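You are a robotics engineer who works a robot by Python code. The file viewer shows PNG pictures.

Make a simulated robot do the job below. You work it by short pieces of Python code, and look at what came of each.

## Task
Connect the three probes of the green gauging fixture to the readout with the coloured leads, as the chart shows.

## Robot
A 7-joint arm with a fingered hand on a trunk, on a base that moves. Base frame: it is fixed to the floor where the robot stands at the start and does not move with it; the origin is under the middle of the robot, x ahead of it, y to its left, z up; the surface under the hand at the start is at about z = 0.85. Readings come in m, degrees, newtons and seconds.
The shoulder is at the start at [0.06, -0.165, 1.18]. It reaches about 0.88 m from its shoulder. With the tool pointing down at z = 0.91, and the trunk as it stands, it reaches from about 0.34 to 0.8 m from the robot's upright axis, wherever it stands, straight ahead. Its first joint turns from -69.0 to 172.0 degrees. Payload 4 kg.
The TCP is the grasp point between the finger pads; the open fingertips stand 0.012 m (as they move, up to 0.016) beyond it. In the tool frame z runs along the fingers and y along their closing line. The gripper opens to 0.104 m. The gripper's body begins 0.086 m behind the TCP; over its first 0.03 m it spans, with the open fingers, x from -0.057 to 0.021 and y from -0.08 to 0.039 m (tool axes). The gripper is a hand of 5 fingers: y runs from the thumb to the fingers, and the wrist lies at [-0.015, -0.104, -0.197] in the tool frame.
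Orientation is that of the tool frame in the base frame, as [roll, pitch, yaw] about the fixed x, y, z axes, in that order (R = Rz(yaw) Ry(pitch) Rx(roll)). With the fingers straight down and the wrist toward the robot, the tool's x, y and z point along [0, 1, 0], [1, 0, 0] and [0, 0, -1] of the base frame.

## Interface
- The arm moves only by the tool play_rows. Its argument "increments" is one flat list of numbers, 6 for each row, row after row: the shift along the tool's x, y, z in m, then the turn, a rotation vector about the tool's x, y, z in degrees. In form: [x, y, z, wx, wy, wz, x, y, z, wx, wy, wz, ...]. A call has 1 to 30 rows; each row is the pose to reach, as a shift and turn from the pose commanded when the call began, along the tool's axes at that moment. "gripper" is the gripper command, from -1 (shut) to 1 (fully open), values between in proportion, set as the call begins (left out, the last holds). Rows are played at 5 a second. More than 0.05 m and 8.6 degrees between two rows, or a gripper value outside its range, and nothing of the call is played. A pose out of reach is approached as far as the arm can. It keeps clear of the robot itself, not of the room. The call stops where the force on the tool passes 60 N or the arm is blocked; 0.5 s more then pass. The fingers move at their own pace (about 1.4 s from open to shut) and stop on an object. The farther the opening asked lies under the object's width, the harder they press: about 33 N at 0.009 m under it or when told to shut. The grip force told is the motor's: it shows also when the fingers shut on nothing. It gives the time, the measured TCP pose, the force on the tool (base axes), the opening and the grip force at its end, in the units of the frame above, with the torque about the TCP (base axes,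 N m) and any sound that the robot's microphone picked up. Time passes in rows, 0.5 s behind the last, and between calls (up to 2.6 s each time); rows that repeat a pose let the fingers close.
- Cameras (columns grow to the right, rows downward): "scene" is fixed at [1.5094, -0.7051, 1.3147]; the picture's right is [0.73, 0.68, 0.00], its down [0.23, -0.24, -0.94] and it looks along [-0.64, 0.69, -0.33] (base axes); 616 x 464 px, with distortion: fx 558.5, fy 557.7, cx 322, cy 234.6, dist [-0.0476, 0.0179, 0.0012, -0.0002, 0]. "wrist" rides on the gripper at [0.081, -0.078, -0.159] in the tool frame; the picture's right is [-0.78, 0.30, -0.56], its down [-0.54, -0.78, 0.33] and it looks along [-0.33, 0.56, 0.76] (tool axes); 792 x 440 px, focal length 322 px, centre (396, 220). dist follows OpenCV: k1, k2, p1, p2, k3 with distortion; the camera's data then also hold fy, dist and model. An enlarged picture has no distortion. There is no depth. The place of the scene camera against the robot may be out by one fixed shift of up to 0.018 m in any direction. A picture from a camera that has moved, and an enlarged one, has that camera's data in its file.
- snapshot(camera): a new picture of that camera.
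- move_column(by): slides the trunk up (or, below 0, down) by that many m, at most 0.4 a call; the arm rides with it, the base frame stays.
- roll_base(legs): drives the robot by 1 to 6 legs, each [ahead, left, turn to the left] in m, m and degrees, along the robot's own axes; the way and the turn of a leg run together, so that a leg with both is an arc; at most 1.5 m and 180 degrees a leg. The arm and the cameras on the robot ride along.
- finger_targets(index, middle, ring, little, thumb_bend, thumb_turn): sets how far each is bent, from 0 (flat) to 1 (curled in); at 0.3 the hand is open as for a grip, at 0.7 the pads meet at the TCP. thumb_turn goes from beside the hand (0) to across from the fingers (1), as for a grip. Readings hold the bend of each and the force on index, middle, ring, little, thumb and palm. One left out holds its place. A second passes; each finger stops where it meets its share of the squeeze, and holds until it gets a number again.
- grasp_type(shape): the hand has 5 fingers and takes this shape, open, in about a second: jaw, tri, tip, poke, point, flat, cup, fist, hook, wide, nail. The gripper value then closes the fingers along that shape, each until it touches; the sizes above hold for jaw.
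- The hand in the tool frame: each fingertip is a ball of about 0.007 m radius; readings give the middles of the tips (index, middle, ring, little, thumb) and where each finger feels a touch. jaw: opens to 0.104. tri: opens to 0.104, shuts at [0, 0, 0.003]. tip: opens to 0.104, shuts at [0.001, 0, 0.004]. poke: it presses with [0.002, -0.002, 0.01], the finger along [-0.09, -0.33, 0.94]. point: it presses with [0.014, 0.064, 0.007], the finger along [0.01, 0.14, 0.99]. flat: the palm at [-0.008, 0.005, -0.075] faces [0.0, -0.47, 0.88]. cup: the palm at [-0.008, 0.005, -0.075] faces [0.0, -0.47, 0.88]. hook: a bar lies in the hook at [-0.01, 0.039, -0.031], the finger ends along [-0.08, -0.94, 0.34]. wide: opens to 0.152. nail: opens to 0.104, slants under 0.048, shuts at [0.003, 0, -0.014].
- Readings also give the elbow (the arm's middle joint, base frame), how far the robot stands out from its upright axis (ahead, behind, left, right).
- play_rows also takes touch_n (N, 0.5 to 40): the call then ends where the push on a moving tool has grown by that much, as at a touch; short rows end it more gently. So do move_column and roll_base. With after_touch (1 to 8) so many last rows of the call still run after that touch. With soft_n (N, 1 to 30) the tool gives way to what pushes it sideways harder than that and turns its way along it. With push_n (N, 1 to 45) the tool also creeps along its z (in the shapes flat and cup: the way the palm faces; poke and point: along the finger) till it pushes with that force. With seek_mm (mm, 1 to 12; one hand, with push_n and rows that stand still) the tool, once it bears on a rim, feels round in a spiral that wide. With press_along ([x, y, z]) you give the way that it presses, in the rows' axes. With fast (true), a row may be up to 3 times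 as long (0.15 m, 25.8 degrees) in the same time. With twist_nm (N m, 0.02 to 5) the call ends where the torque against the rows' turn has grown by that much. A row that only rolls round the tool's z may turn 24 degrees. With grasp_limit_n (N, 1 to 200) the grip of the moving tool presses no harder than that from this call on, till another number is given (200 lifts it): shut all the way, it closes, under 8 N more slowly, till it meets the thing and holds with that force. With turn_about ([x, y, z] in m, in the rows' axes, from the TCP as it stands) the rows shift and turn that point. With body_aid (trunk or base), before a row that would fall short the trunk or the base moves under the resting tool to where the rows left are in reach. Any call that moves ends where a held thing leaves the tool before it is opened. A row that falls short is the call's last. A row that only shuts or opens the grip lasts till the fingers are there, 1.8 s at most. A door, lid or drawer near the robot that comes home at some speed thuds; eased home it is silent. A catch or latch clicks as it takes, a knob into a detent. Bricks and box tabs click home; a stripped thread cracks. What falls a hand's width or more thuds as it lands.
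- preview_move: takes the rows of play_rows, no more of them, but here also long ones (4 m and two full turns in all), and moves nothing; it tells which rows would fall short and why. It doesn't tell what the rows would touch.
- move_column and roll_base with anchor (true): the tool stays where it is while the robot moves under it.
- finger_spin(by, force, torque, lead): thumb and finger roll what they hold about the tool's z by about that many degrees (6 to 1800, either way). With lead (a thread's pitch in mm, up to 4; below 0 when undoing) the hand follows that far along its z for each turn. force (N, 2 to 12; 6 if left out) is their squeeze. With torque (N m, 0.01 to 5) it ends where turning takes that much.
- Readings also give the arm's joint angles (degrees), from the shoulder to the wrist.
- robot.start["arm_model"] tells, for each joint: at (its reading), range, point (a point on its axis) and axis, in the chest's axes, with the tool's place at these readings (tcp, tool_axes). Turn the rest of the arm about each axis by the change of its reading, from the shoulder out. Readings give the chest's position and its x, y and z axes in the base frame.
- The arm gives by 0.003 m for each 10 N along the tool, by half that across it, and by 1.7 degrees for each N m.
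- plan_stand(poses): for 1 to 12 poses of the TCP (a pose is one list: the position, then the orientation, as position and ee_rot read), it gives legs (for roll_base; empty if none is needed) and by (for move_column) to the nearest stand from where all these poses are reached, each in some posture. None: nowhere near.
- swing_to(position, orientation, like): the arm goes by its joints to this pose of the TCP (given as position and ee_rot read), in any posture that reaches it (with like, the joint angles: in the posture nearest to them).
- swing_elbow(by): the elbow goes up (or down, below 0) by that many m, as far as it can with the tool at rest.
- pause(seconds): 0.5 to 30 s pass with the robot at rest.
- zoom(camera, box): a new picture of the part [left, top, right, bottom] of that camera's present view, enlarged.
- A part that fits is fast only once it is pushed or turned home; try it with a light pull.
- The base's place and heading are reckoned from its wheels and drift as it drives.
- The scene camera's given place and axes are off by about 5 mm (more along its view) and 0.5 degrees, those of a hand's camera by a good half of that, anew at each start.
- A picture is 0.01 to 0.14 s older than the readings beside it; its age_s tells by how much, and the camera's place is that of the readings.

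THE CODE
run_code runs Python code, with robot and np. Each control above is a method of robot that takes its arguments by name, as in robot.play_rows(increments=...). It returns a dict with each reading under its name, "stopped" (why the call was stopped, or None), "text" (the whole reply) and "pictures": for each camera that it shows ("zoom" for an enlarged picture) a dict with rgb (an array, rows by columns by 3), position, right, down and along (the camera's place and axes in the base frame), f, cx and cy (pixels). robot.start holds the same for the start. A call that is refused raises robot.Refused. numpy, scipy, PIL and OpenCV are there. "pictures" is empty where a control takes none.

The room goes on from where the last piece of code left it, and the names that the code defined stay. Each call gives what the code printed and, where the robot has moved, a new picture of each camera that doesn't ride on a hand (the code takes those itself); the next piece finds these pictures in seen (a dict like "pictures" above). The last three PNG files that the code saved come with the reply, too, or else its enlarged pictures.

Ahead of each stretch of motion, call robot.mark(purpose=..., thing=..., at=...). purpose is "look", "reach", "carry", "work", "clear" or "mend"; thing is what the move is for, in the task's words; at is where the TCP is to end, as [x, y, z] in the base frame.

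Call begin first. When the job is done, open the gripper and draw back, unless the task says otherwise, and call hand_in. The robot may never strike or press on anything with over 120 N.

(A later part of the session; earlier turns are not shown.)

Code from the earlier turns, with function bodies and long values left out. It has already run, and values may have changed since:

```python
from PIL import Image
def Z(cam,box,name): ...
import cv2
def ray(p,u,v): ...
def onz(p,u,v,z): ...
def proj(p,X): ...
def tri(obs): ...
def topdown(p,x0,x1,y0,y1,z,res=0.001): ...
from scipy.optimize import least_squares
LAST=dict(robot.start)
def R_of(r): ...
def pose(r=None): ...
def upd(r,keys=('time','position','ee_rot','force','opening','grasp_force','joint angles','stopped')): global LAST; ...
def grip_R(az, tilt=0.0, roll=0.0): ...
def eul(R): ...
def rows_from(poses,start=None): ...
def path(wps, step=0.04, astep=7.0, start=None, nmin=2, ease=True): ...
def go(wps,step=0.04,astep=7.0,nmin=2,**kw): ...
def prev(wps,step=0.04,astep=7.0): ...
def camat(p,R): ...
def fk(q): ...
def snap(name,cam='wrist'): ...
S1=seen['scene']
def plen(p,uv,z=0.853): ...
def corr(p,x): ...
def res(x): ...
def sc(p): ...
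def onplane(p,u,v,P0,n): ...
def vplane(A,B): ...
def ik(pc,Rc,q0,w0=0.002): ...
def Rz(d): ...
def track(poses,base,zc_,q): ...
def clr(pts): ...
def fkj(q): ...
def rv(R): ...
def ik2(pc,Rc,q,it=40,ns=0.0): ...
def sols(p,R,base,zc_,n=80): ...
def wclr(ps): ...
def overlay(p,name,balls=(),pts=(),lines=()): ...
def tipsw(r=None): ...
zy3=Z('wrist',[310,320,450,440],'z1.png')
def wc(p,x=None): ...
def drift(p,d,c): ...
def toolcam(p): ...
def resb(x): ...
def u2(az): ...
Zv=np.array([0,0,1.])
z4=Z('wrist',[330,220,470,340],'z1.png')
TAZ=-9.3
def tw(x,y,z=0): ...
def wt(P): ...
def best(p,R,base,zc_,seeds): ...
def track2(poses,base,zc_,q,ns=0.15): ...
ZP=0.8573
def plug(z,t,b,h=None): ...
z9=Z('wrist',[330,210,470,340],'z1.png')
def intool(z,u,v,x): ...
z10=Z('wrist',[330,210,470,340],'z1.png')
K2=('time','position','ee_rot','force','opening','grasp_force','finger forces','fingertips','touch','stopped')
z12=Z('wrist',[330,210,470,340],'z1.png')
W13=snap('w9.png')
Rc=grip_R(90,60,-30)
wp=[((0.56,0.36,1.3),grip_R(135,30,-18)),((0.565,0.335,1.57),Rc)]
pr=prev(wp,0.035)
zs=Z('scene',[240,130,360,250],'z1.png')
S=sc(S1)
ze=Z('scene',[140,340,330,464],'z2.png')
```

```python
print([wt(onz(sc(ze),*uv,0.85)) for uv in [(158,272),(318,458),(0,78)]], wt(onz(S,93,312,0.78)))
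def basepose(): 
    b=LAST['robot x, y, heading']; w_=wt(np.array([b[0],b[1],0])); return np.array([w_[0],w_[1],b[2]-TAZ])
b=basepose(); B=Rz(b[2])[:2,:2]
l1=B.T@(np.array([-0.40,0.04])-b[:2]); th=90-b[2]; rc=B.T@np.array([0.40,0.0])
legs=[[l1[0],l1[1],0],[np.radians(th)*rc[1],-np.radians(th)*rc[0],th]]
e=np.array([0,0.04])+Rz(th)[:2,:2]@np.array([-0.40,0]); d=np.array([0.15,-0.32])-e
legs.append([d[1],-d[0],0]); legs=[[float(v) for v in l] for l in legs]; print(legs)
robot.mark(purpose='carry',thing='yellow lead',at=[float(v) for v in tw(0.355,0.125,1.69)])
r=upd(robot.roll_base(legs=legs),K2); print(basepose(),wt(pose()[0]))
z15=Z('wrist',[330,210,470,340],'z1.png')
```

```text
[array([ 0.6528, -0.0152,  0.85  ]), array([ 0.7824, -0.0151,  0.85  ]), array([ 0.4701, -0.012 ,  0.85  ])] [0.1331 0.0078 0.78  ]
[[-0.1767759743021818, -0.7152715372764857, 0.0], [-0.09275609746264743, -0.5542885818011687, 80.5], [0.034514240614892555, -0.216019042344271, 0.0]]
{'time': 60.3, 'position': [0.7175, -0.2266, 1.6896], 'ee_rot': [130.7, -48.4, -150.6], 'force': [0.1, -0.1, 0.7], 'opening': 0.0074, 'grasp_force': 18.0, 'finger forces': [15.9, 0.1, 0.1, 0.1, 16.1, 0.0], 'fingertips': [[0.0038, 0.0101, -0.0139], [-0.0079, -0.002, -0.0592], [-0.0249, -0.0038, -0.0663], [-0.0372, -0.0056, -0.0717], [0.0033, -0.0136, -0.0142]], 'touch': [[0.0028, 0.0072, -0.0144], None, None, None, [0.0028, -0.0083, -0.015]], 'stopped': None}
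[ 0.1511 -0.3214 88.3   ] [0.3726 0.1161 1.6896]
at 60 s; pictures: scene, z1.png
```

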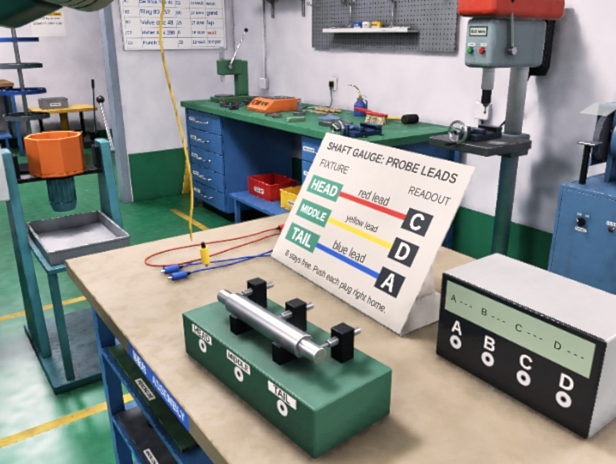

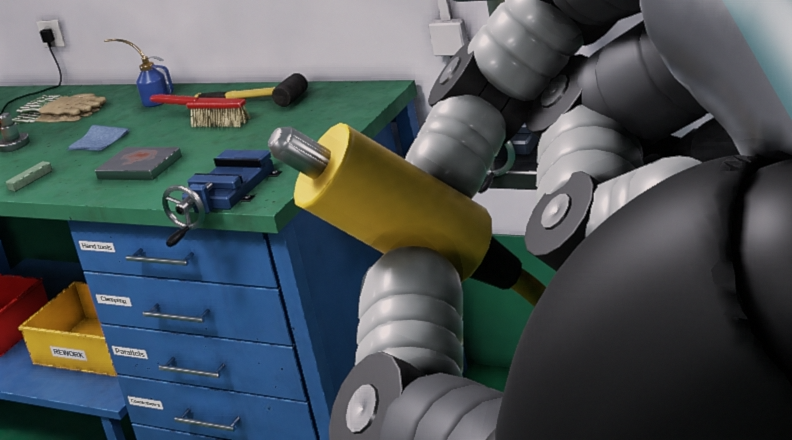

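```python
p,R=pose(); hd=LAST['robot x, y, heading'][2]
wp=[(tw(0.37,0.19,1.665),grip_R(hd+85,56,-28)),(tw(0.38,0.25,1.63),grip_R(hd+80,52,-26)),(tw(0.42,0.27,1.5),grip_R(hd+62,38,-18)),(tw(0.47,0.275,1.34),grip_R(hd+40,22,-8))]
pr=prev(wp,0.025)
if 'every row' in pr['text']:
    robot.mark(purpose='carry',thing='yellow lead',at=[float(v) for v in tw(0.82,0.275,1.34)])
    r=go(wp,0.025)
    zs=Z('scene',[150,170,350,320],'z1.png')
```

```text
21 every row is in reach
fingertips at the last pose, as now bent (base frame): [[0.846, -0.083, 1.356], [0.844, -0.116, 1.391], [0.852, -0.133, 1.391], [0.857, -0.145, 1.391], [0.826, -0.096, 1.353]]
{'time': 67.7, 'position': [0.8381, -0.0854, 1.3394], 'ee_rot': [171.3, -22.0, 122.5], 'force': [-0.3, -1.1, 0.1], 'opening': 0.0074, 'grasp_force': 18.1, 'joint angles': [93.0, 56.3, -57.4, 101.6, 51.0, -101.5, 84.4], 'stopped': None}
at 68 s; pictures: scene, z1.png
```

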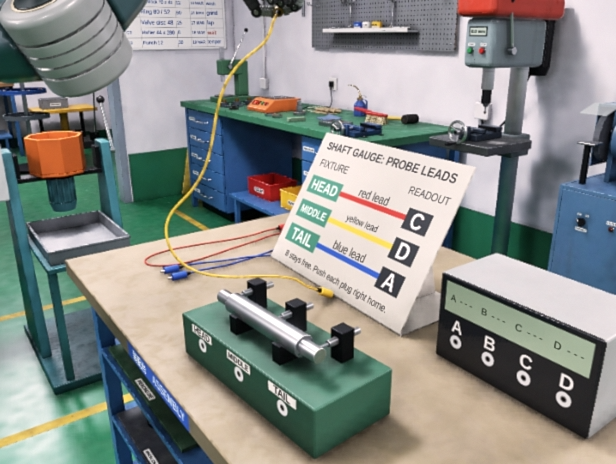

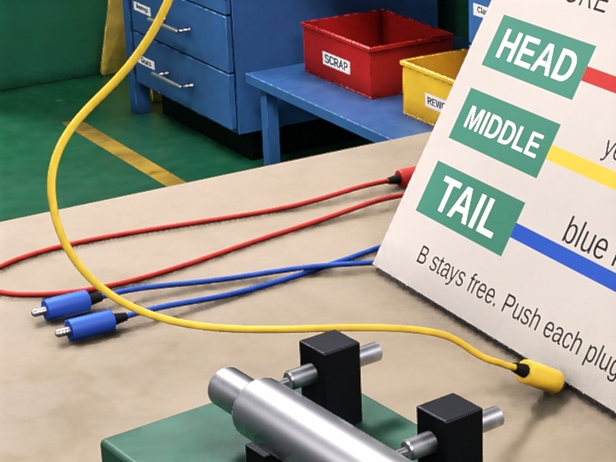

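```python
print([wt(onz(sc(zs),*uv,ZP)).round(3) for uv in [(515,367),(560,383)]])
print([wt(onz(sc(zs),*uv,0.852)).round(3) for uv in [(430,330),(330,328),(200,325),(375,265),(540,380)]])
print(LAST['chest position'],LAST['elbow'])
wp=[(tw(0.38,0.24,1.48),grip_R(hd+55,32,-14)),(tw(0.31,0.215,1.575),grip_R(hd+70,42,-20))]
pr=prev(wp,0.03)
st=wp[-1]
wp2=[(tw(0.45,0.235,1.56),grip_R(hd+55,36,-14)),(tw(0.62,0.25,1.49),grip_R(hd+40,26,-8))]
pr=prev(wp+wp2,0.03)
```

```text
[array([0.465, 0.341, 0.857]), array([0.5  , 0.349, 0.857])]
[array([0.375, 0.339, 0.852]), array([0.331, 0.288, 0.852]), array([0.273, 0.222, 0.852]), array([0.255, 0.373, 0.852]), array([0.481, 0.349, 0.852])]
[0.435, -0.6202, 1.3001] [0.9109, -0.4449, 1.3172]
12 every row is in reach
fingertips at the last pose, as now bent (base frame): [[0.679, -0.116, 1.592], [0.702, -0.154, 1.612], [0.717, -0.163, 1.605], [0.728, -0.169, 1.601], [0.669, -0.137, 1.584]]
23 every row is in reach
fingertips at the last pose, as now bent (base frame): [[0.991, -0.134, 1.507], [0.991, -0.168, 1.54], [0.998, -0.185, 1.539], [1.004, -0.197, 1.538], [0.971, -0.146, 1.504]]
at 68 s; pictures: scene
```

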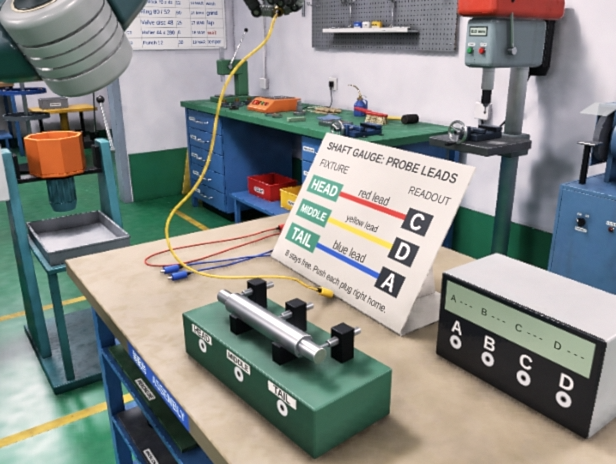

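```python
robot.mark(purpose='mend',thing='yellow lead',at=[float(v) for v in wp[-1][0]])
r=go(wp,0.03)
zs=Z('scene',[150,170,350,320],'z1.png')
```

```text
{'time': 71.0, 'position': [0.6728, -0.1177, 1.5765], 'ee_rot': [154.2, -39.0, 165.6], 'force': [0.6, -0.4, -0.4], 'opening': 0.0074, 'grasp_force': 17.8, 'joint angles': [109.3, 42.4, -41.7, 94.8, 67.5, -93.4, 72.2], 'stopped': None}
at 71 s; pictures: scene, z1.png
```

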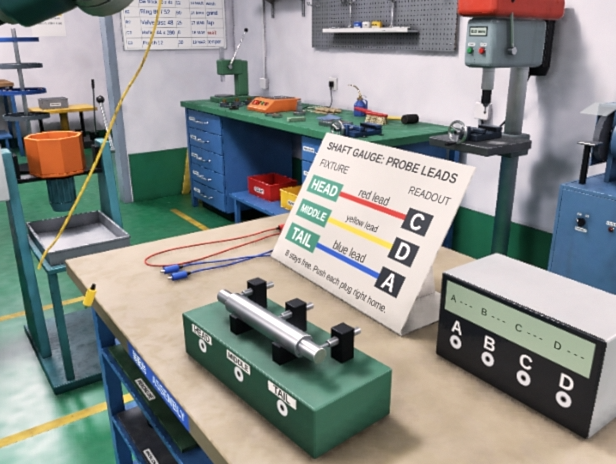

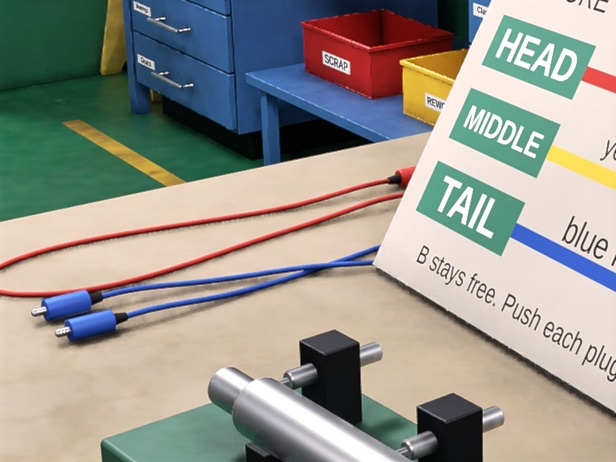

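```python
s_=snap('s1.png','scene')
```

```text
at 74 s; pictures: s1.png
```

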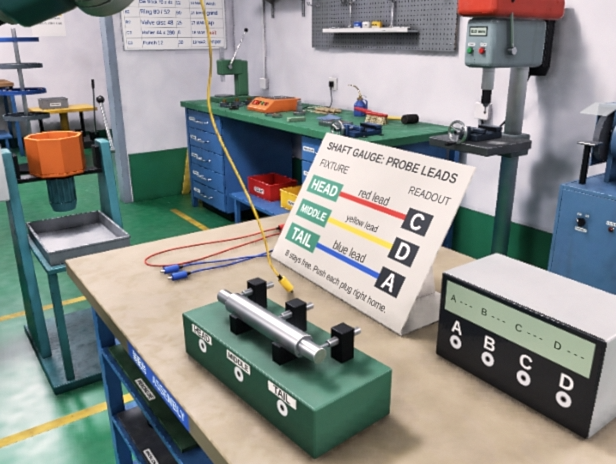

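```python
p,R=pose()
robot.mark(purpose='mend',thing='yellow lead',at=[float(v) for v in tw(0.39,0.21,1.51)])
r=go([(tw(0.37,0.205,1.555),R),(tw(0.39,0.21,1.51),R)],0.006)
zs=Z('scene',[130,190,330,340],'z1.png')
```

```text
{'time': 78.4, 'position': [0.749, -0.1365, 1.5106], 'ee_rot': [154.3, -39.1, 165.5], 'force': [1.1, -0.6, 0.2], 'opening': 0.0073, 'grasp_force': 17.7, 'joint angles': [95.7, 56.9, -35.1, 103.2, 72.5, -86.4, 66.8], 'stopped': None}
at 78 s; pictures: scene, z1.png
```

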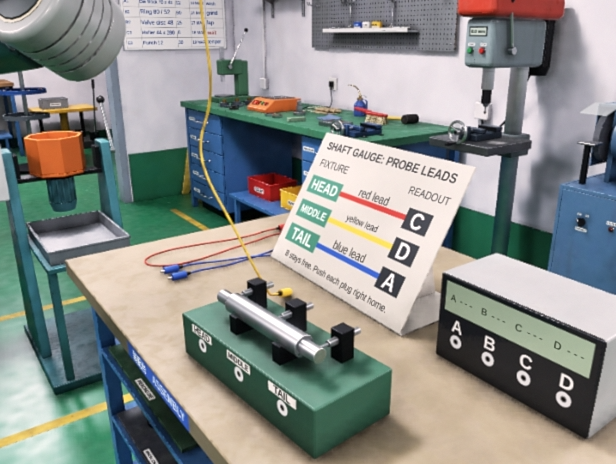

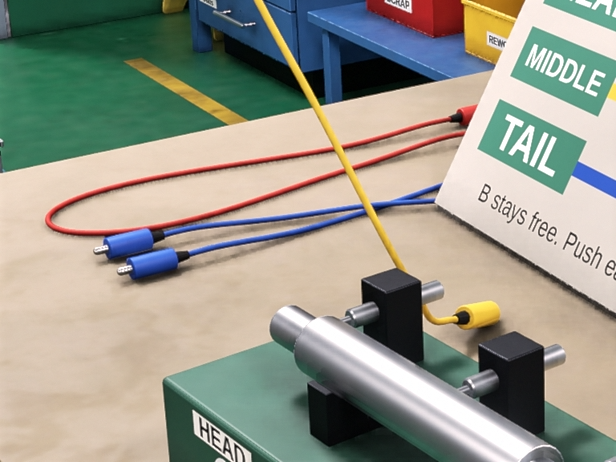

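```python
print([wt(onz(sc(zs),*uv,ZP)).round(3) for uv in [(457,320),(497,311)]])
wp=[(tw(0.48,0.225,1.41),grip_R(hd+45,24,-10)),(tw(0.555,0.24,1.27),grip_R(hd+20,8,0))]
pr=prev(wp,0.03)
if 'every row' in pr['text']:
    robot.mark(purpose='carry',thing='yellow lead',at=[float(v) for v in tw(0.885,0.25,1.27)])
    r=go(wp,0.03)
    if not r['stopped']:
        r=upd(robot.roll_base(legs=[[0.012,-0.33,0]])); print(basepose(),wt(pose()[0]))
    W16=snap('w1.png'); P16=pose()
```

```text
[array([0.436, 0.271, 0.857]), array([0.441, 0.298, 0.857])]
13 every row is in reach
fingertips at the last pose, as now bent (base frame): [[0.928, -0.13, 1.284], [0.918, -0.15, 1.327], [0.919, -0.168, 1.332], [0.92, -0.18, 1.335], [0.904, -0.135, 1.285]]
{'time': 81.4, 'position': [0.9165, -0.133, 1.2693], 'ee_rot': [179.8, -8.1, 99.1], 'force': [-0.7, -0.2, -0.6], 'opening': 0.0073, 'grasp_force': 17.8, 'joint angles': [91.8, 58.3, -63.3, 93.3, 50.0, -114.9, 88.7], 'stopped': None}
{'time': 84.7, 'position': [1.2395, -0.1864, 1.2684], 'ee_rot': [179.9, -8.2, 99.2], 'force': [-0.3, -0.5, -0.1], 'opening': 0.0073, 'grasp_force': 18.1, 'joint angles': [91.7, 58.4, -63.3, 93.4, 50.0, -114.8, 88.7], 'stopped': None}
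[ 0.4757 -0.3243 88.1   ] [0.8813 0.2402 1.2684]
at 85 s; pictures: scene, w1.png
```

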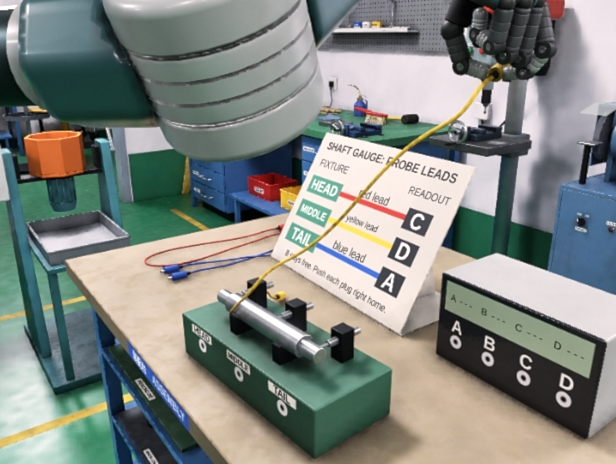

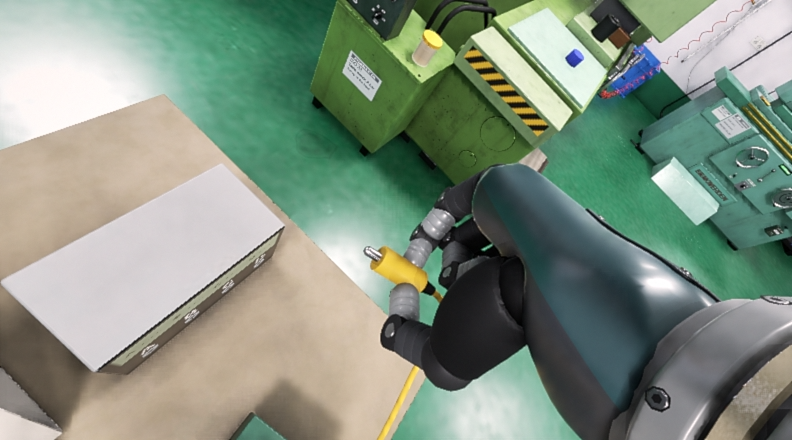

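```python
zs=Z('scene',[195,255,315,345],'z1.png')
zs2=Z('scene',[400,0,616,162],'z2.png')
```

```text
at 85 s; pictures: z1.png, z2.png
```

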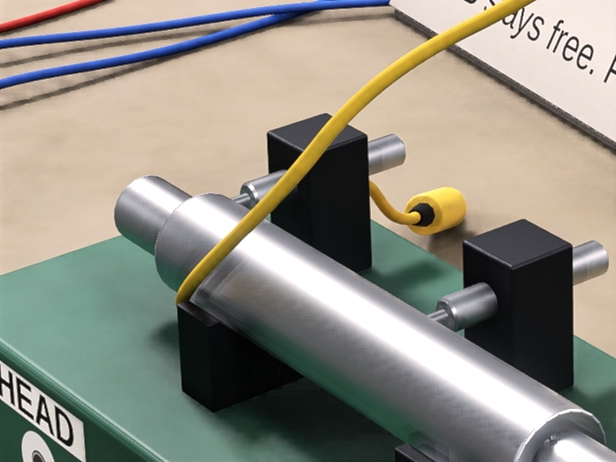

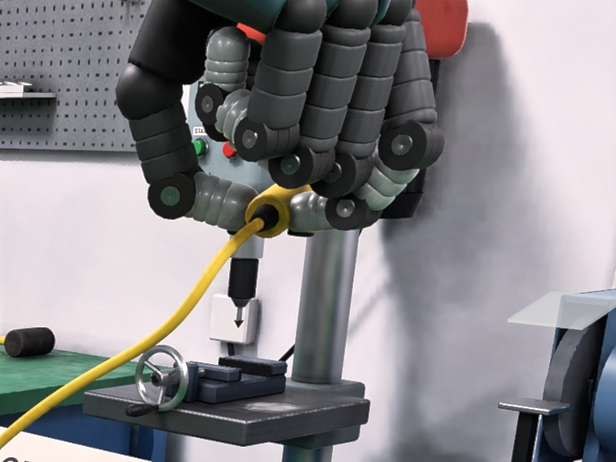

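```python
hd=LAST['robot x, y, heading'][2]
print([wt(onz(sc(zs),*uv,ZP)).round(3) for uv in [(418,217),(455,205)]], wt(onz(sc(zs),183,298,0.952)))
wp=[(tw(0.72,0.20,1.34),grip_R(hd+45,25,-12)),(tw(0.50,0.15,1.36),grip_R(hd+75,40,-22)),(tw(0.30,0.14,1.28),grip_R(hd+95,45,-25))]
pr=prev(wp,0.03)
wp2=[(tw(0.42,0.28,1.45),grip_R(hd+85,55,-30)),(tw(0.62,0.33,1.44),grip_R(hd+70,50,-28)),(tw(0.84,0.32,1.28),grip_R(hd+50,35,-15))]
pr=prev(wp+wp2,0.05,8)
```

```text
[array([0.445, 0.261, 0.857]), array([0.446, 0.277, 0.857])] [0.6108 0.0784 0.952 ]
23 every row is in reach
fingertips at the last pose, as now bent (base frame): [[0.657, -0.187, 1.294], [0.695, -0.212, 1.311], [0.712, -0.213, 1.303], [0.724, -0.213, 1.299], [0.656, -0.209, 1.284]]
30 every row is in reach
fingertips at the last pose, as now bent (base frame): [[1.219, -0.1, 1.297], [1.227, -0.14, 1.323], [1.237, -0.154, 1.318], [1.245, -0.165, 1.316], [1.202, -0.116, 1.291]]
at 85 s; pictures: scene
```

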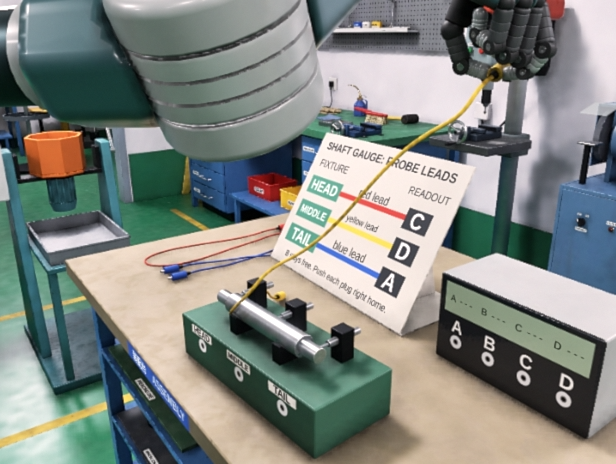

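```python
robot.mark(purpose='mend',thing='yellow lead',at=[float(v) for v in wp[-1][0]])
r=go(wp,0.03)
zs=Z('scene',[130,190,330,340],'z1.png'); W17=snap('w1.png')
```

```text
{'time': 89.6, 'position': [0.6484, -0.1904, 1.2775], 'ee_rot': [146.9, -39.7, -163.5], 'force': [-0.2, -0.7, -0.4], 'opening': 0.0072, 'grasp_force': 18.0, 'joint angles': [80.2, 20.0, -70.3, 127.4, 25.4, -73.0, 106.0], 'stopped': None}
at 90 s; pictures: scene, z1.png, w1.png
```

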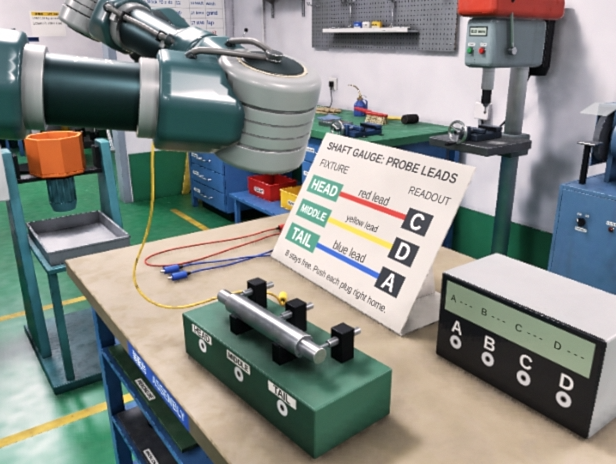

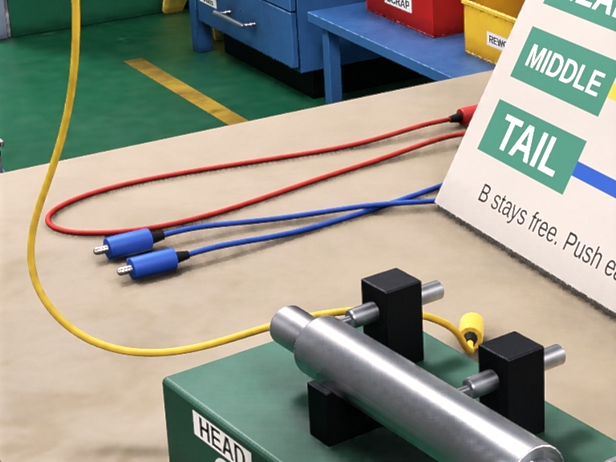

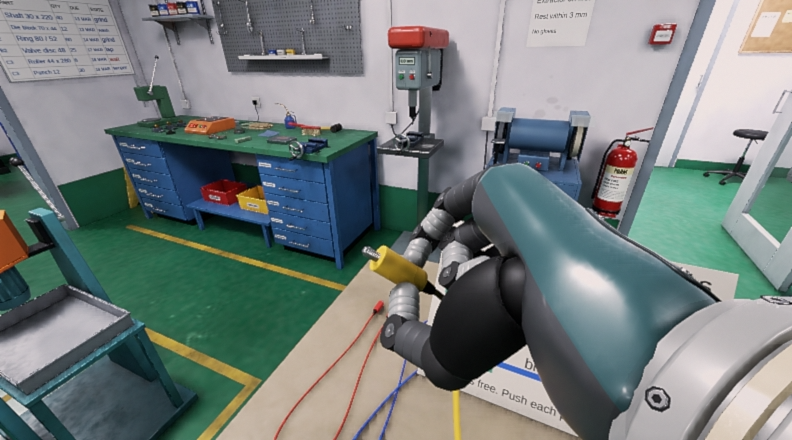

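```python
for uv in [(2,284),(96,373),(283,224),(222,165)]: print(wt(onz(wc(W16),*uv,0.9876)))
print(wt(onz(wc(W16),252,412,0.92)))
wp=[(tw(0.38,0.27,1.46),grip_R(hd+88,55,-30)),(tw(0.55,0.35,1.47),grip_R(hd+78,55,-30)),(tw(0.75,0.35,1.39),grip_R(hd+65,48,-24)),(tw(0.89,0.32,1.24),grip_R(hd+45,32,-12)),(tw(0.95,0.27,1.05),grip_R(hd+15,14,0))]
pr=prev(wp,0.035)
if 'every row' in pr['text']:
    robot.mark(purpose='carry',thing='yellow lead',at=[float(v) for v in wp[-1][0]])
    r=go(wp,0.038)
    W18=snap('w1.png'); P18=pose(); zs=Z('scene',[200,220,480,430],'z1.png')
```

```text
[0.7282 0.4943 0.9876]
[0.7274 0.3685 0.9876]
[0.9748 0.3719 0.9876]
[0.9742 0.4932 0.9876]
[0.7907 0.2182 0.92  ]
30 every row is in reach
fingertips at the last pose, as now bent (base frame): [[1.323, -0.167, 1.066], [1.313, -0.19, 1.107], [1.312, -0.208, 1.109], [1.312, -0.221, 1.111], [1.3, -0.169, 1.067]]
{'time': 97.3, 'position': [1.315, -0.168, 1.051], 'ee_rot': [179.8, -13.8, 93.7], 'force': [0.6, -0.5, -0.4], 'opening': 0.0072, 'grasp_force': 17.4, 'joint angles': [67.7, 65.2, -69.0, 88.8, 41.8, -83.8, 103.9], 'stopped': None}
at 97 s; pictures: scene, w1.png, z1.png
```

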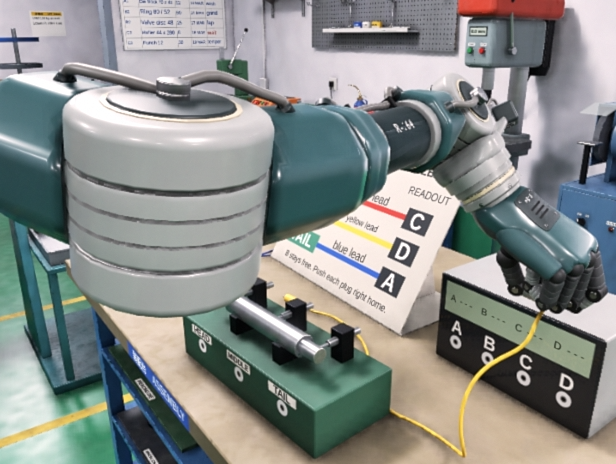

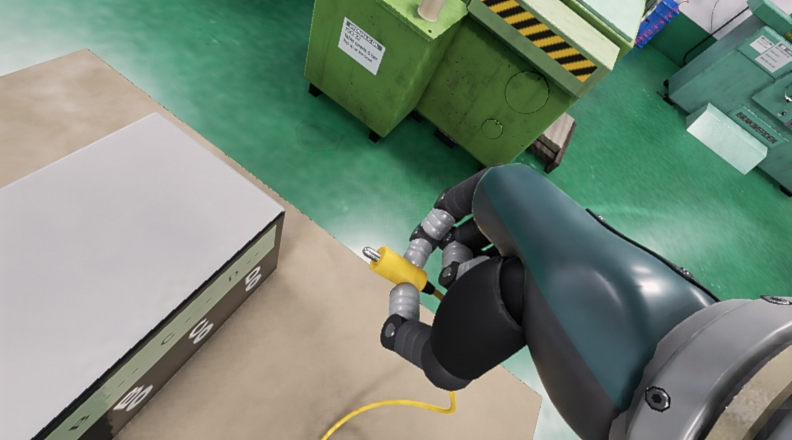

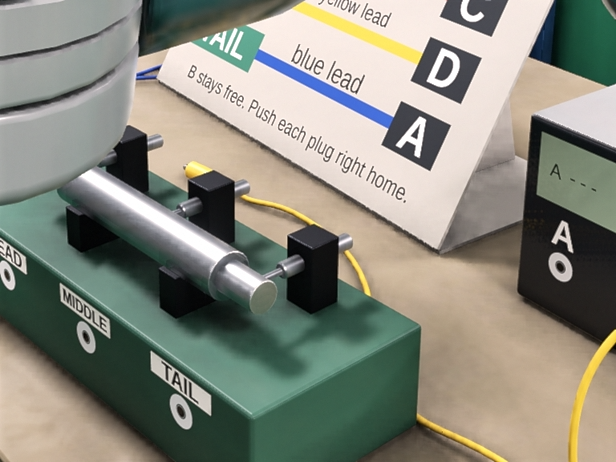

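```python
zp=Z('wrist',[340,232,472,305],'z1.png')
zk=Z('wrist',[170,240,320,350],'z2.png')
zs=Z('scene',[480,240,616,342],'z3.png')
print(LAST['fingertips'],LAST['touch'],LAST['finger forces'])
```

```text
[[0.0042, 0.0091, -0.0141], [-0.0079, -0.002, -0.0592], [-0.0249, -0.0038, -0.0663], [-0.0372, -0.0056, -0.0717], [0.0027, -0.0136, -0.0145]] [[0.0028, 0.0051, -0.0132], None, None, None, [0.0028, -0.0091, -0.0151]] [15.5, 0.0, 0.0, 0.0, 15.5, 0.1]
at 97 s; pictures: z1.png, z2.png, z3.png
```

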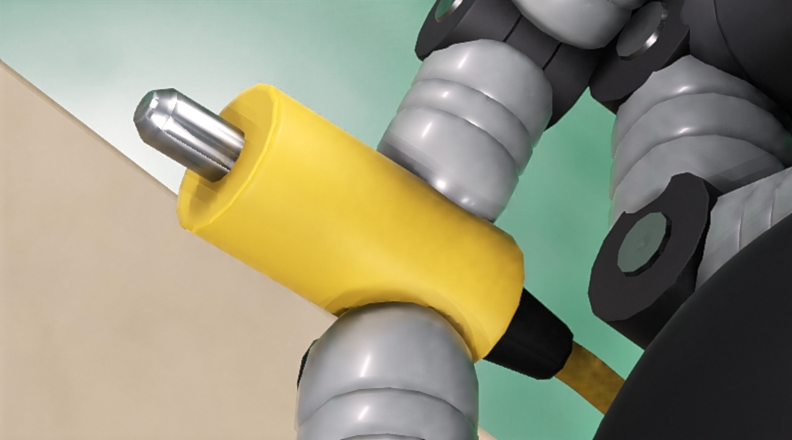

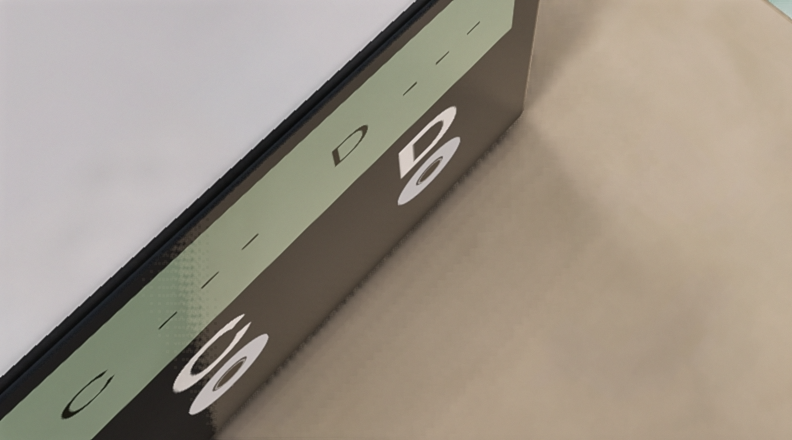

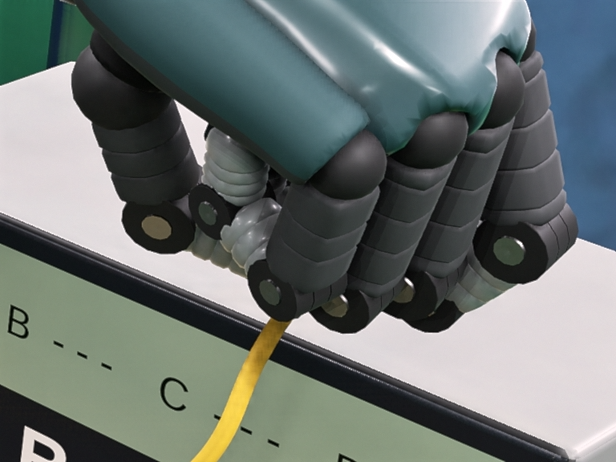

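```python
from scipy.spatial import ConvexHull
HUE={'yellow':(23,9),'red':(0,9),'blue':(112,10)}
def cmask(z,col,seed=None):
    h=cv2.cvtColor(cv2.GaussianBlur(z['rgb'],(3,3),0),cv2.COLOR_RGB2HSV).astype(int); h0,dh=HUE[col]
    d=np.abs((h[...,0]-h0+90)%180-90)
    m=((d<=dh)&(h[...,1]>115)&(h[...,2]>55)).astype(np.uint8)
    m=cv2.morphologyEx(m,cv2.MORPH_CLOSE,np.ones((5,5),np.uint8)); m=cv2.morphologyEx(m,cv2.MORPH_OPEN,np.ones((3,3),np.uint8))
    n,lab,st,_=cv2.connectedComponentsWithStats(m)
    k=1+np.argmax(st[1:,4]) if seed is None else lab[int(seed[1]),int(seed[0])]
    c=max(cv2.findContours((lab==k).astype(np.uint8),cv2.RETR_EXTERNAL,cv2.CHAIN_APPROX_NONE)[0],key=len)[:,0,:].astype(float)
    return c[::2]
def adir(az,el): return np.array([np.cos(np.radians(el))*np.cos(np.radians(az)),np.cos(np.radians(el))*np.sin(np.radians(az)),np.sin(np.radians(el))])
ANG=np.linspace(0,2*np.pi,49)
def circ(C,a,r):
    e1=np.cross(a,[0,0,1.]); e1/=np.linalg.norm(e1); e2=np.cross(a,e1); return C+r*(np.outer(np.cos(ANG),e1)+np.outer(np.sin(ANG),e2))
def hulld(cam,pts3,uv):
    H=ConvexHull(proj(cam,pts3)); return (uv@H.equations[:,:2].T+H.equations[:,2]).max(1)
SH=dict(r=0.0075,L=0.030,pin=0.010,boot=0.010)
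def plug_res(cam,con,C,a,sh,tip=None,boot=None):
    d=hulld(cam,np.vstack([circ(C+a*sh['L']/2,a,sh['r']),circ(C-a*sh['L']/2,a,sh['r'])]),con)+0.5
    d=np.where(d<0,-1.5*np.sqrt(np.log1p((d/1.5)**2)/ (1+(d/12)**2)**0),d); d=np.clip(d,-2.2,None)
    r=list(d/3)
    if tip is not None: r+=list((proj(cam,C+a*(sh['L']/2+sh['pin']))[0]-tip)/1.0)
    if boot is not None: r+=list((proj(cam,C-a*(sh['L']/2+sh['boot']))[0]-boot)/4.0)
    return r
def draw_plug(cam,C,a,sh,name,con=None):
    overlay(cam,name,pts=[C+a*(sh['L']/2+sh['pin'])],lines=[circ(C+a*sh['L']/2,a,sh['r']),circ(C-a*sh['L']/2,a,sh['r']),circ(C+a*sh['L']/2,a,0.0025),circ(C-a*(sh['L']/2+sh['boot']),a,0.0028)])
con=cmask(z10,'yellow',(390,200)); cam=wc(z10)
def f(x):
    sh=dict(r=x[3],L=x[4],pin=x[5],boot=0.01); return plug_res(cam,con,np.array([x[0],x[1],0.8498+x[3]]),adir(x[2],0),sh,np.array([264.5,138.5]))
s=least_squares(f,[0.6295,0.3493,177.2,0.0075,0.03,0.01],x_scale=[1e-3,1e-3,1,1e-3,1e-3,1e-3]); print(s.x,s.cost)
draw_plug(cam,np.array([s.x[0],s.x[1],0.8498+s.x[3]]),adir(s.x[2],0),dict(r=s.x[3],L=s.x[4],pin=s.x[5],boot=0.01),'z1.png')
def inhand(z,col,tip,boot=None,sh=None,name='z2.png'):
    sh=sh or SH; cam=wc(toolcam(z)); con=cmask(z,col)
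    t=LAST['touch']; M=(np.array(t[0])+np.array(t[4]))/2
    def f(x):
        C=x[:3];a=adir(x[3],x[4]); d=M-C; d-=a*(d@a)
        return plug_res(cam,con,C,a,sh,np.array(tip,float),None if boot is None else np.array(boot,float))+list(d/0.001)
    best=None
    for el in(-15,0,10):
        s=least_squares(f,list(M+[0.006,0,0])+[0,el],x_scale=[1e-3]*3+[1,1])
        if best is None or s.cost<best.cost: best=s
    x=best.x; C=x[:3]; a=adir(x[3],x[4]); draw_plug(cam,C,a,sh,name)
    print('centre',C,'yaw,el',x[3:],'tip',C+a*(sh['L']/2+sh['pin']),'pinch off',best.fun[-3:],'cost',best.cost); return C,a
C,a=inhand(zp,'yellow',(143,106))
```

```text
[  0.6283   0.3497 178.0128   0.0076   0.0296   0.0085] 8.462662269817024
centre [ 0.0088  0.0008 -0.0115] yaw,el [-3.3114 -4.8165] tip [ 0.0337 -0.0006 -0.0136] pinch off [-0.4471 -3.1495 -3.1383] cost 53.47999291960214
at 97 s; pictures: z1.png, z2.png
```

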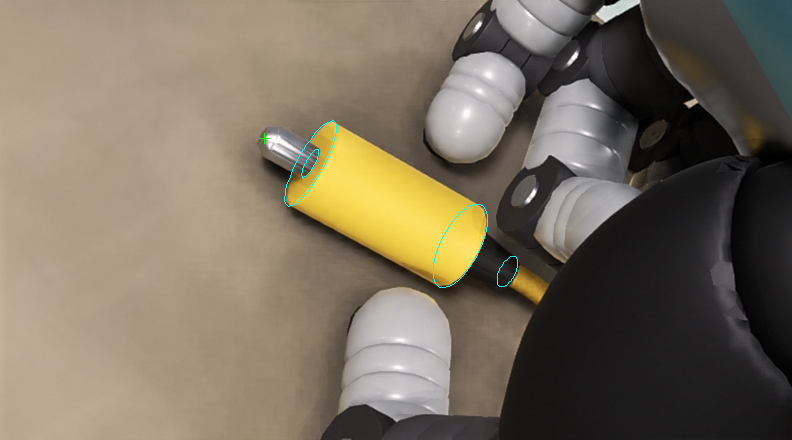

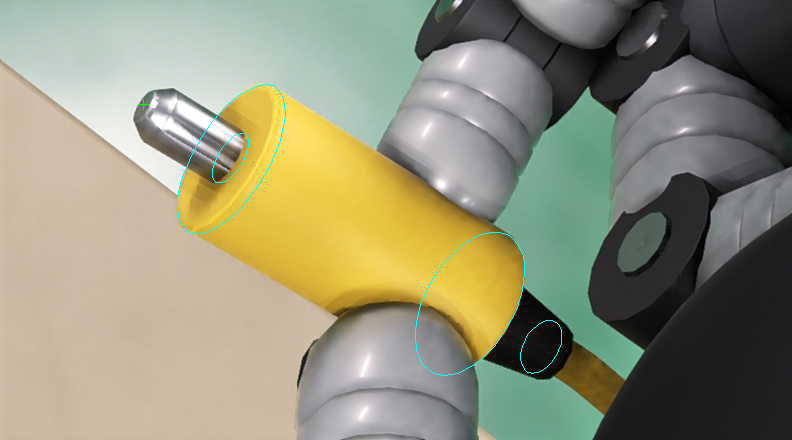

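```python
for z,col,seed,tip,x0 in [(z10,'yellow',(390,200),(264.5,138.5),(0.6295,0.3493,177)),(z4,'yellow',(350,230),(227.5,162.5),(0.6437,0.3455,170)),(z9,'yellow',(360,225),(241,168),(0.6299,0.349,177)),(zy3,'yellow',(310,320),(201,265),(0.6377,0.3067,170))]:
    con=cmask(z,col,seed); cam=wc(z)
    def f(x):
        sh=dict(r=x[3],L=x[4],pin=x[5],boot=0.01); return plug_res(cam,con,np.array([x[0],x[1],0.8498+x[3]]),adir(x[2],0),sh,np.array(tip))
    s=least_squares(f,list(x0)+[0.0075,0.03,0.01],x_scale=[1e-3,1e-3,1,1e-3,1e-3,1e-3]); print(s.x*[1,1,1,1000,1000,1000],s.cost)
SH=dict(r=0.0076,L=0.0296,pin=0.0086,boot=0.0115)
C,a=inhand(zp,'yellow',(143,106))
Image.fromarray(cv2.resize(z10['rgb'][100:230,240:400],None,fx=5,fy=5,interpolation=cv2.INTER_CUBIC)).save('z1.png')
```

```text
[  0.6283   0.3497 178.0128   7.6158  29.6403   8.5086] 8.462662269810918
[  0.8527   0.3114 170.6494   7.522  455.2827   8.8225] 20.139845957684226
[   1.1452    0.3258  177.415     7.6031 1063.9116    8.8331] 23.743778424249363
[  0.6366   0.3074 170.3661   7.5826  29.7106   8.7114] 8.070206997743455
centre [ 0.0089  0.0008 -0.0113] yaw,el [1.5332 3.6587] tip [ 0.0323  0.0015 -0.0098] pinch off [ 0.2278 -2.6722 -2.4434] cost 63.76913148549045
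at 97 s; pictures: z2.png, z1.png
```

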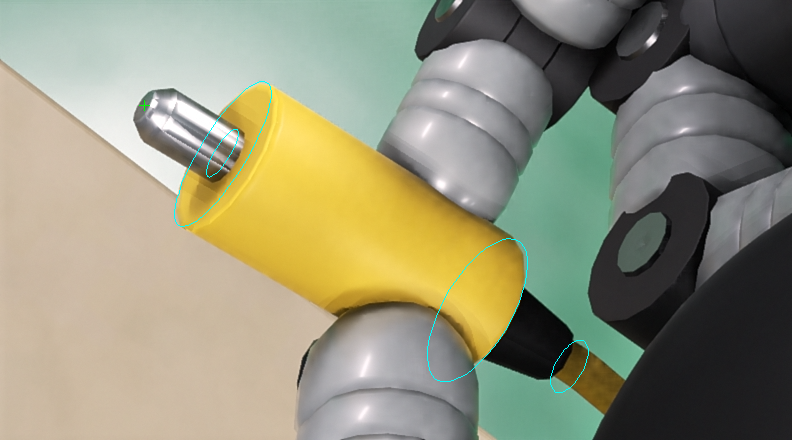

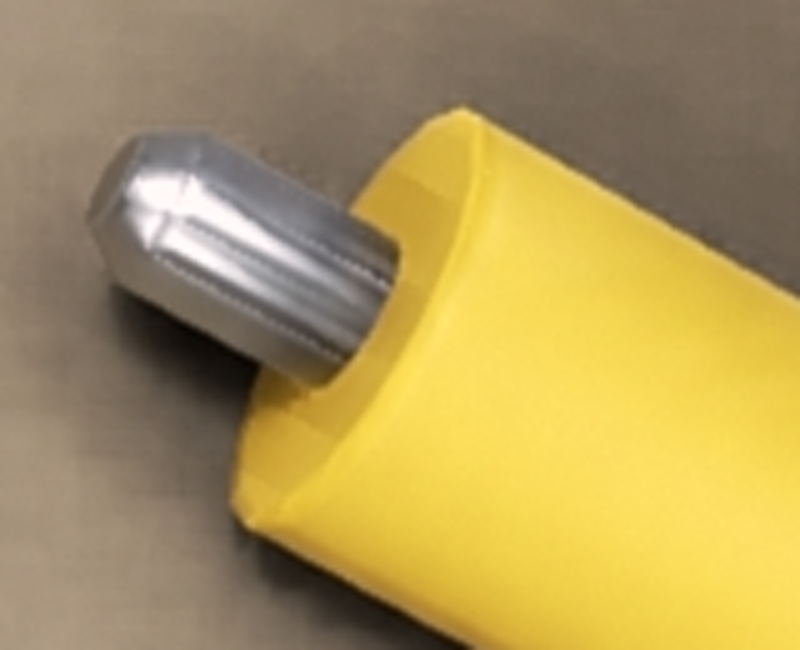

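```python
z18=Z('wrist',[330,210,470,340],'z3.png')
def crop(z,x,y,w,h,k=4):
    im=cv2.resize(z['rgb'][y:y+h,x:x+w],None,fx=k,fy=k,interpolation=cv2.INTER_CUBIC); return im
Image.fromarray(np.vstack([crop(z12,250,110,300,190),crop(z18,250,110,300,190)])).save('z1.png')
```

```text
at 97 s; pictures: z3.png, z1.png
```

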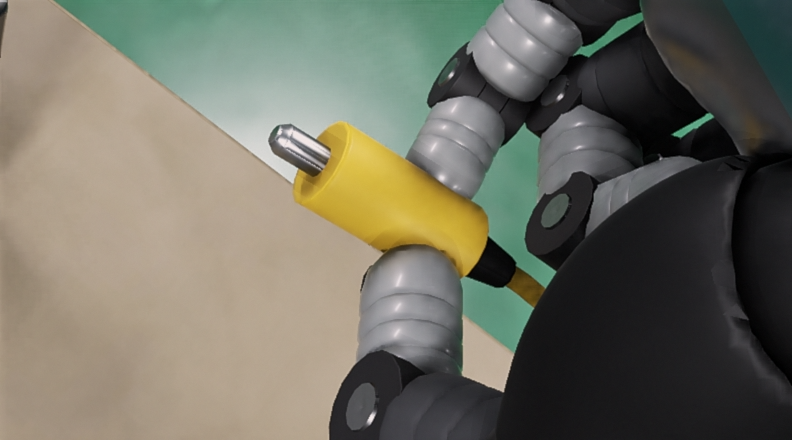

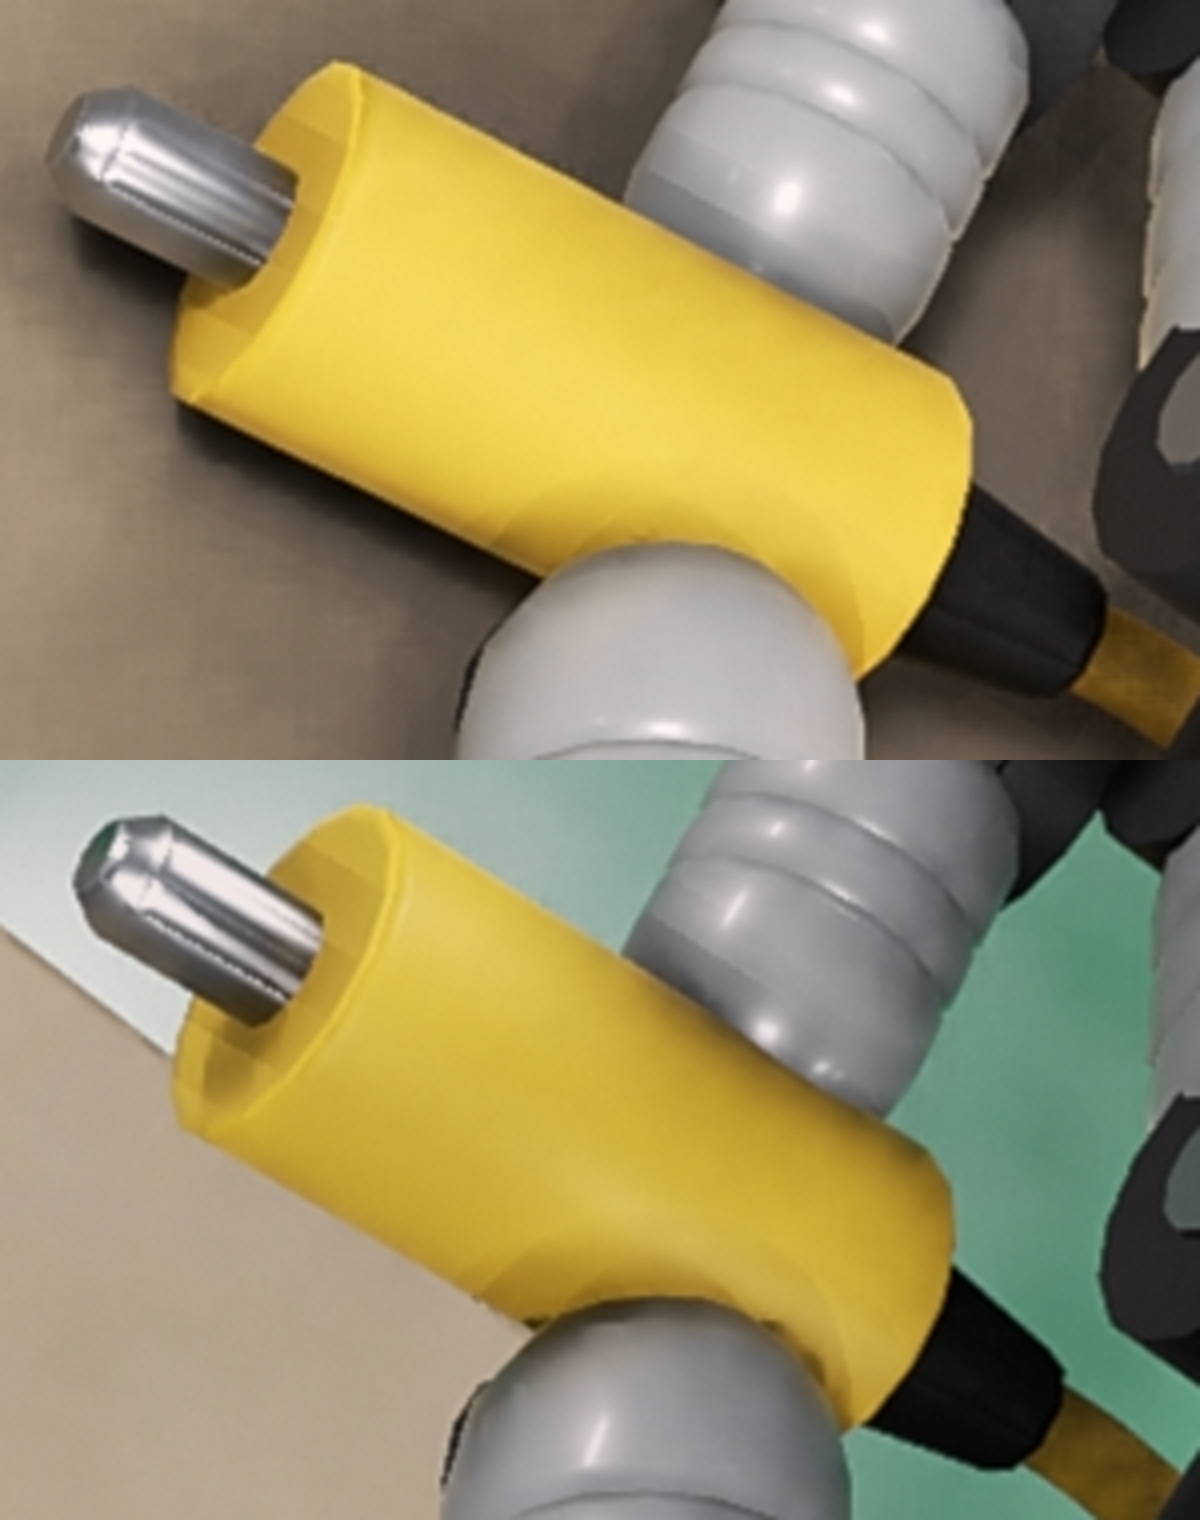

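```python
def cp(x,y,x0=250,y0=110,k=4): return np.array([x0+(x+0.5)/k-0.5,y0+(y+0.5)/k-0.5])
def apex(cam,P,a,r):
    v=cam['position']-P; v-=a*(v@a); return P+r*v/np.linalg.norm(v)
cam=wc(toolcam(z12)); M=np.array([0.0033,-0.0012,-0.0145])
def fcal(x):
    a=adir(x[3],x[4]); T=x[:3]; d=M-T; d-=a*(d@a)
    return np.r_[proj(cam,T)[0]-cp(66,137),proj(cam,apex(cam,T-a*x[5],a,0.0028))[0]-cp(1092,652),proj(cam,apex(cam,T-a*x[6],a,0.0075))[0]-cp(945,570),d/0.001,(x[4]-4.9)/0.3]
s=least_squares(fcal,[0.033,0,-0.012,0,5,0.05,0.039],x_scale=[1e-3]*3+[1,1,1e-3,1e-3]); print(s.x,s.fun.round(1))
LB,LR=s.x[5:7]; a0=adir(*s.x[3:5]); PM=s.x[:3]+a0*((M-s.x[:3])@a0); print('pinch',PM,'tip lever',(s.x[:3]-PM)@a0)
def inhand2(z,tip,boot,rear,PM):
    cam=wc(toolcam(z))
    def f(x):
        a=adir(x[3],x[4]); T=x[:3]; d=PM-T; d-=a*(d@a)
        r=list(proj(cam,T)[0]-tip)+list(d/0.0006)
        if boot is not None: r+=list(proj(cam,apex(cam,T-a*LB,a,0.0028))[0]-boot)
        if rear is not None: r+=list(proj(cam,apex(cam,T-a*LR,a,0.0075))[0]-rear)
        return r
    s=least_squares(f,[0.033,0,-0.014,0,0],x_scale=[1e-3]*3+[1,1]); print('tip',s.x[:3],'yaw,el',s.x[3:],s.fun.round(1)); return s.x[:3],adir(*s.x[3:])
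TIP,AXS=inhand2(z18,cp(96,97),cp(1050,665),cp(925,585),PM)
SH=dict(r=0.0075,L=0.030,pin=LR-0.030,boot=LB-LR)
draw_plug(wc(toolcam(zp)),TIP-AXS*(LR-0.015),AXS,SH,'z2.png')
for n,uv in dict(D=(429.5,171),C=(229,374)).items(): print(n,onz(wc(zk),*uv,0.8875))
print(onz(wc(W18),284,212,0.9876),onz(wc(W18),20,436,0.9876),onz(wc(zk),523,118,0.85),onz(wc(zk),217,437,0.85))
```

```text
[ 0.0337 -0.0022 -0.0122 -3.104   4.9     0.0485  0.0384] [ 0.1 -0.1  0.4 -0.8 -0.5  1.  -0.1 -0.7  0.3 -0. ]
pinch [ 0.0034 -0.0005 -0.0148] tip lever 0.030459411391376975
tip [ 0.0344 -0.0018 -0.0157] yaw,el [-2.3274 -1.8147] [-0.1 -0.2 -0.   0.1 -0.3  0.1 -0.6  0.1  0.8]
D [ 1.3146 -0.0705  0.8875]
C [ 1.2569 -0.0604  0.8875]
[ 1.3487 -0.0758  0.9876] [ 1.1776 -0.0398  0.9876] [ 1.3487 -0.0768  0.85  ] [ 1.2468 -0.0592  0.85  ]
at 97 s; pictures: z2.png
```

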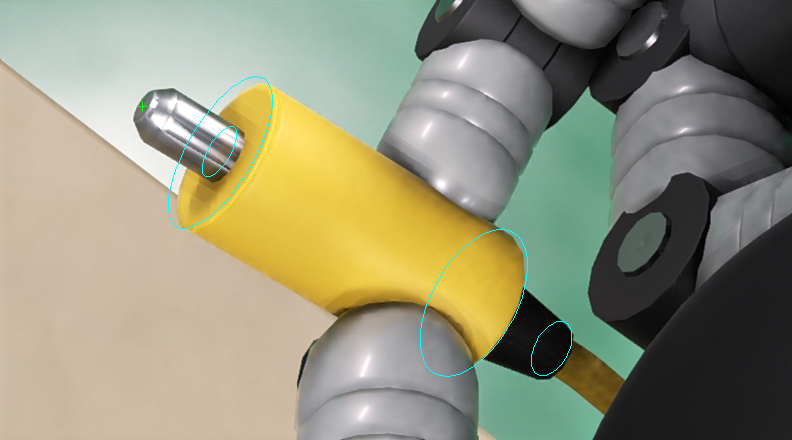

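```python
Dw=np.array([1.3146,-0.0705,0.8875]); NAZ=80.1; n_=u2(NAZ)
def tip_pose(P,R): return (P-R@TIP,R)
Rv=grip_R(NAZ-2.3,14); print(Rv@AXS, np.degrees(np.arctan2(*(Rv@AXS)[[1,0]])))
wp=[tip_pose(Dw-0.085*n_+0.07*Zv,grip_R(NAZ+3,14)),tip_pose(Dw-0.08*n_+0.012*Zv,Rv)]
pr=prev(wp,0.025)
if 'every row' in pr['text']:
    robot.mark(purpose='carry',thing='yellow lead plug to socket D',at=[float(v) for v in wp[-1][0]])
    r=go(wp,0.025); print(r['elbow'])
    W19=snap('w1.png'); P19=pose(); z19=Z('wrist',[330,210,470,340],'z1.png')
```

```text
[0.1635 0.9482 0.2723] 80.21769840012966
10 every row is in reach
fingertips at the last pose, as now bent (base frame): [[1.304, -0.179, 0.891], [1.288, -0.199, 0.932], [1.282, -0.216, 0.934], [1.279, -0.229, 0.936], [1.282, -0.176, 0.892]]
{'time': 99.8, 'position': [1.2932, -0.1757, 0.8781], 'ee_rot': [-179.8, -14.4, 77.7], 'force': [0.5, 0.1, -0.1], 'opening': 0.0072, 'grasp_force': 17.9, 'joint angles': [54.6, 53.1, -75.0, 75.5, 32.9, -79.0, 129.2], 'stopped': None}
[1.2158, -0.5175, 1.1742]
at 100 s; pictures: scene, w1.png, z1.png
```

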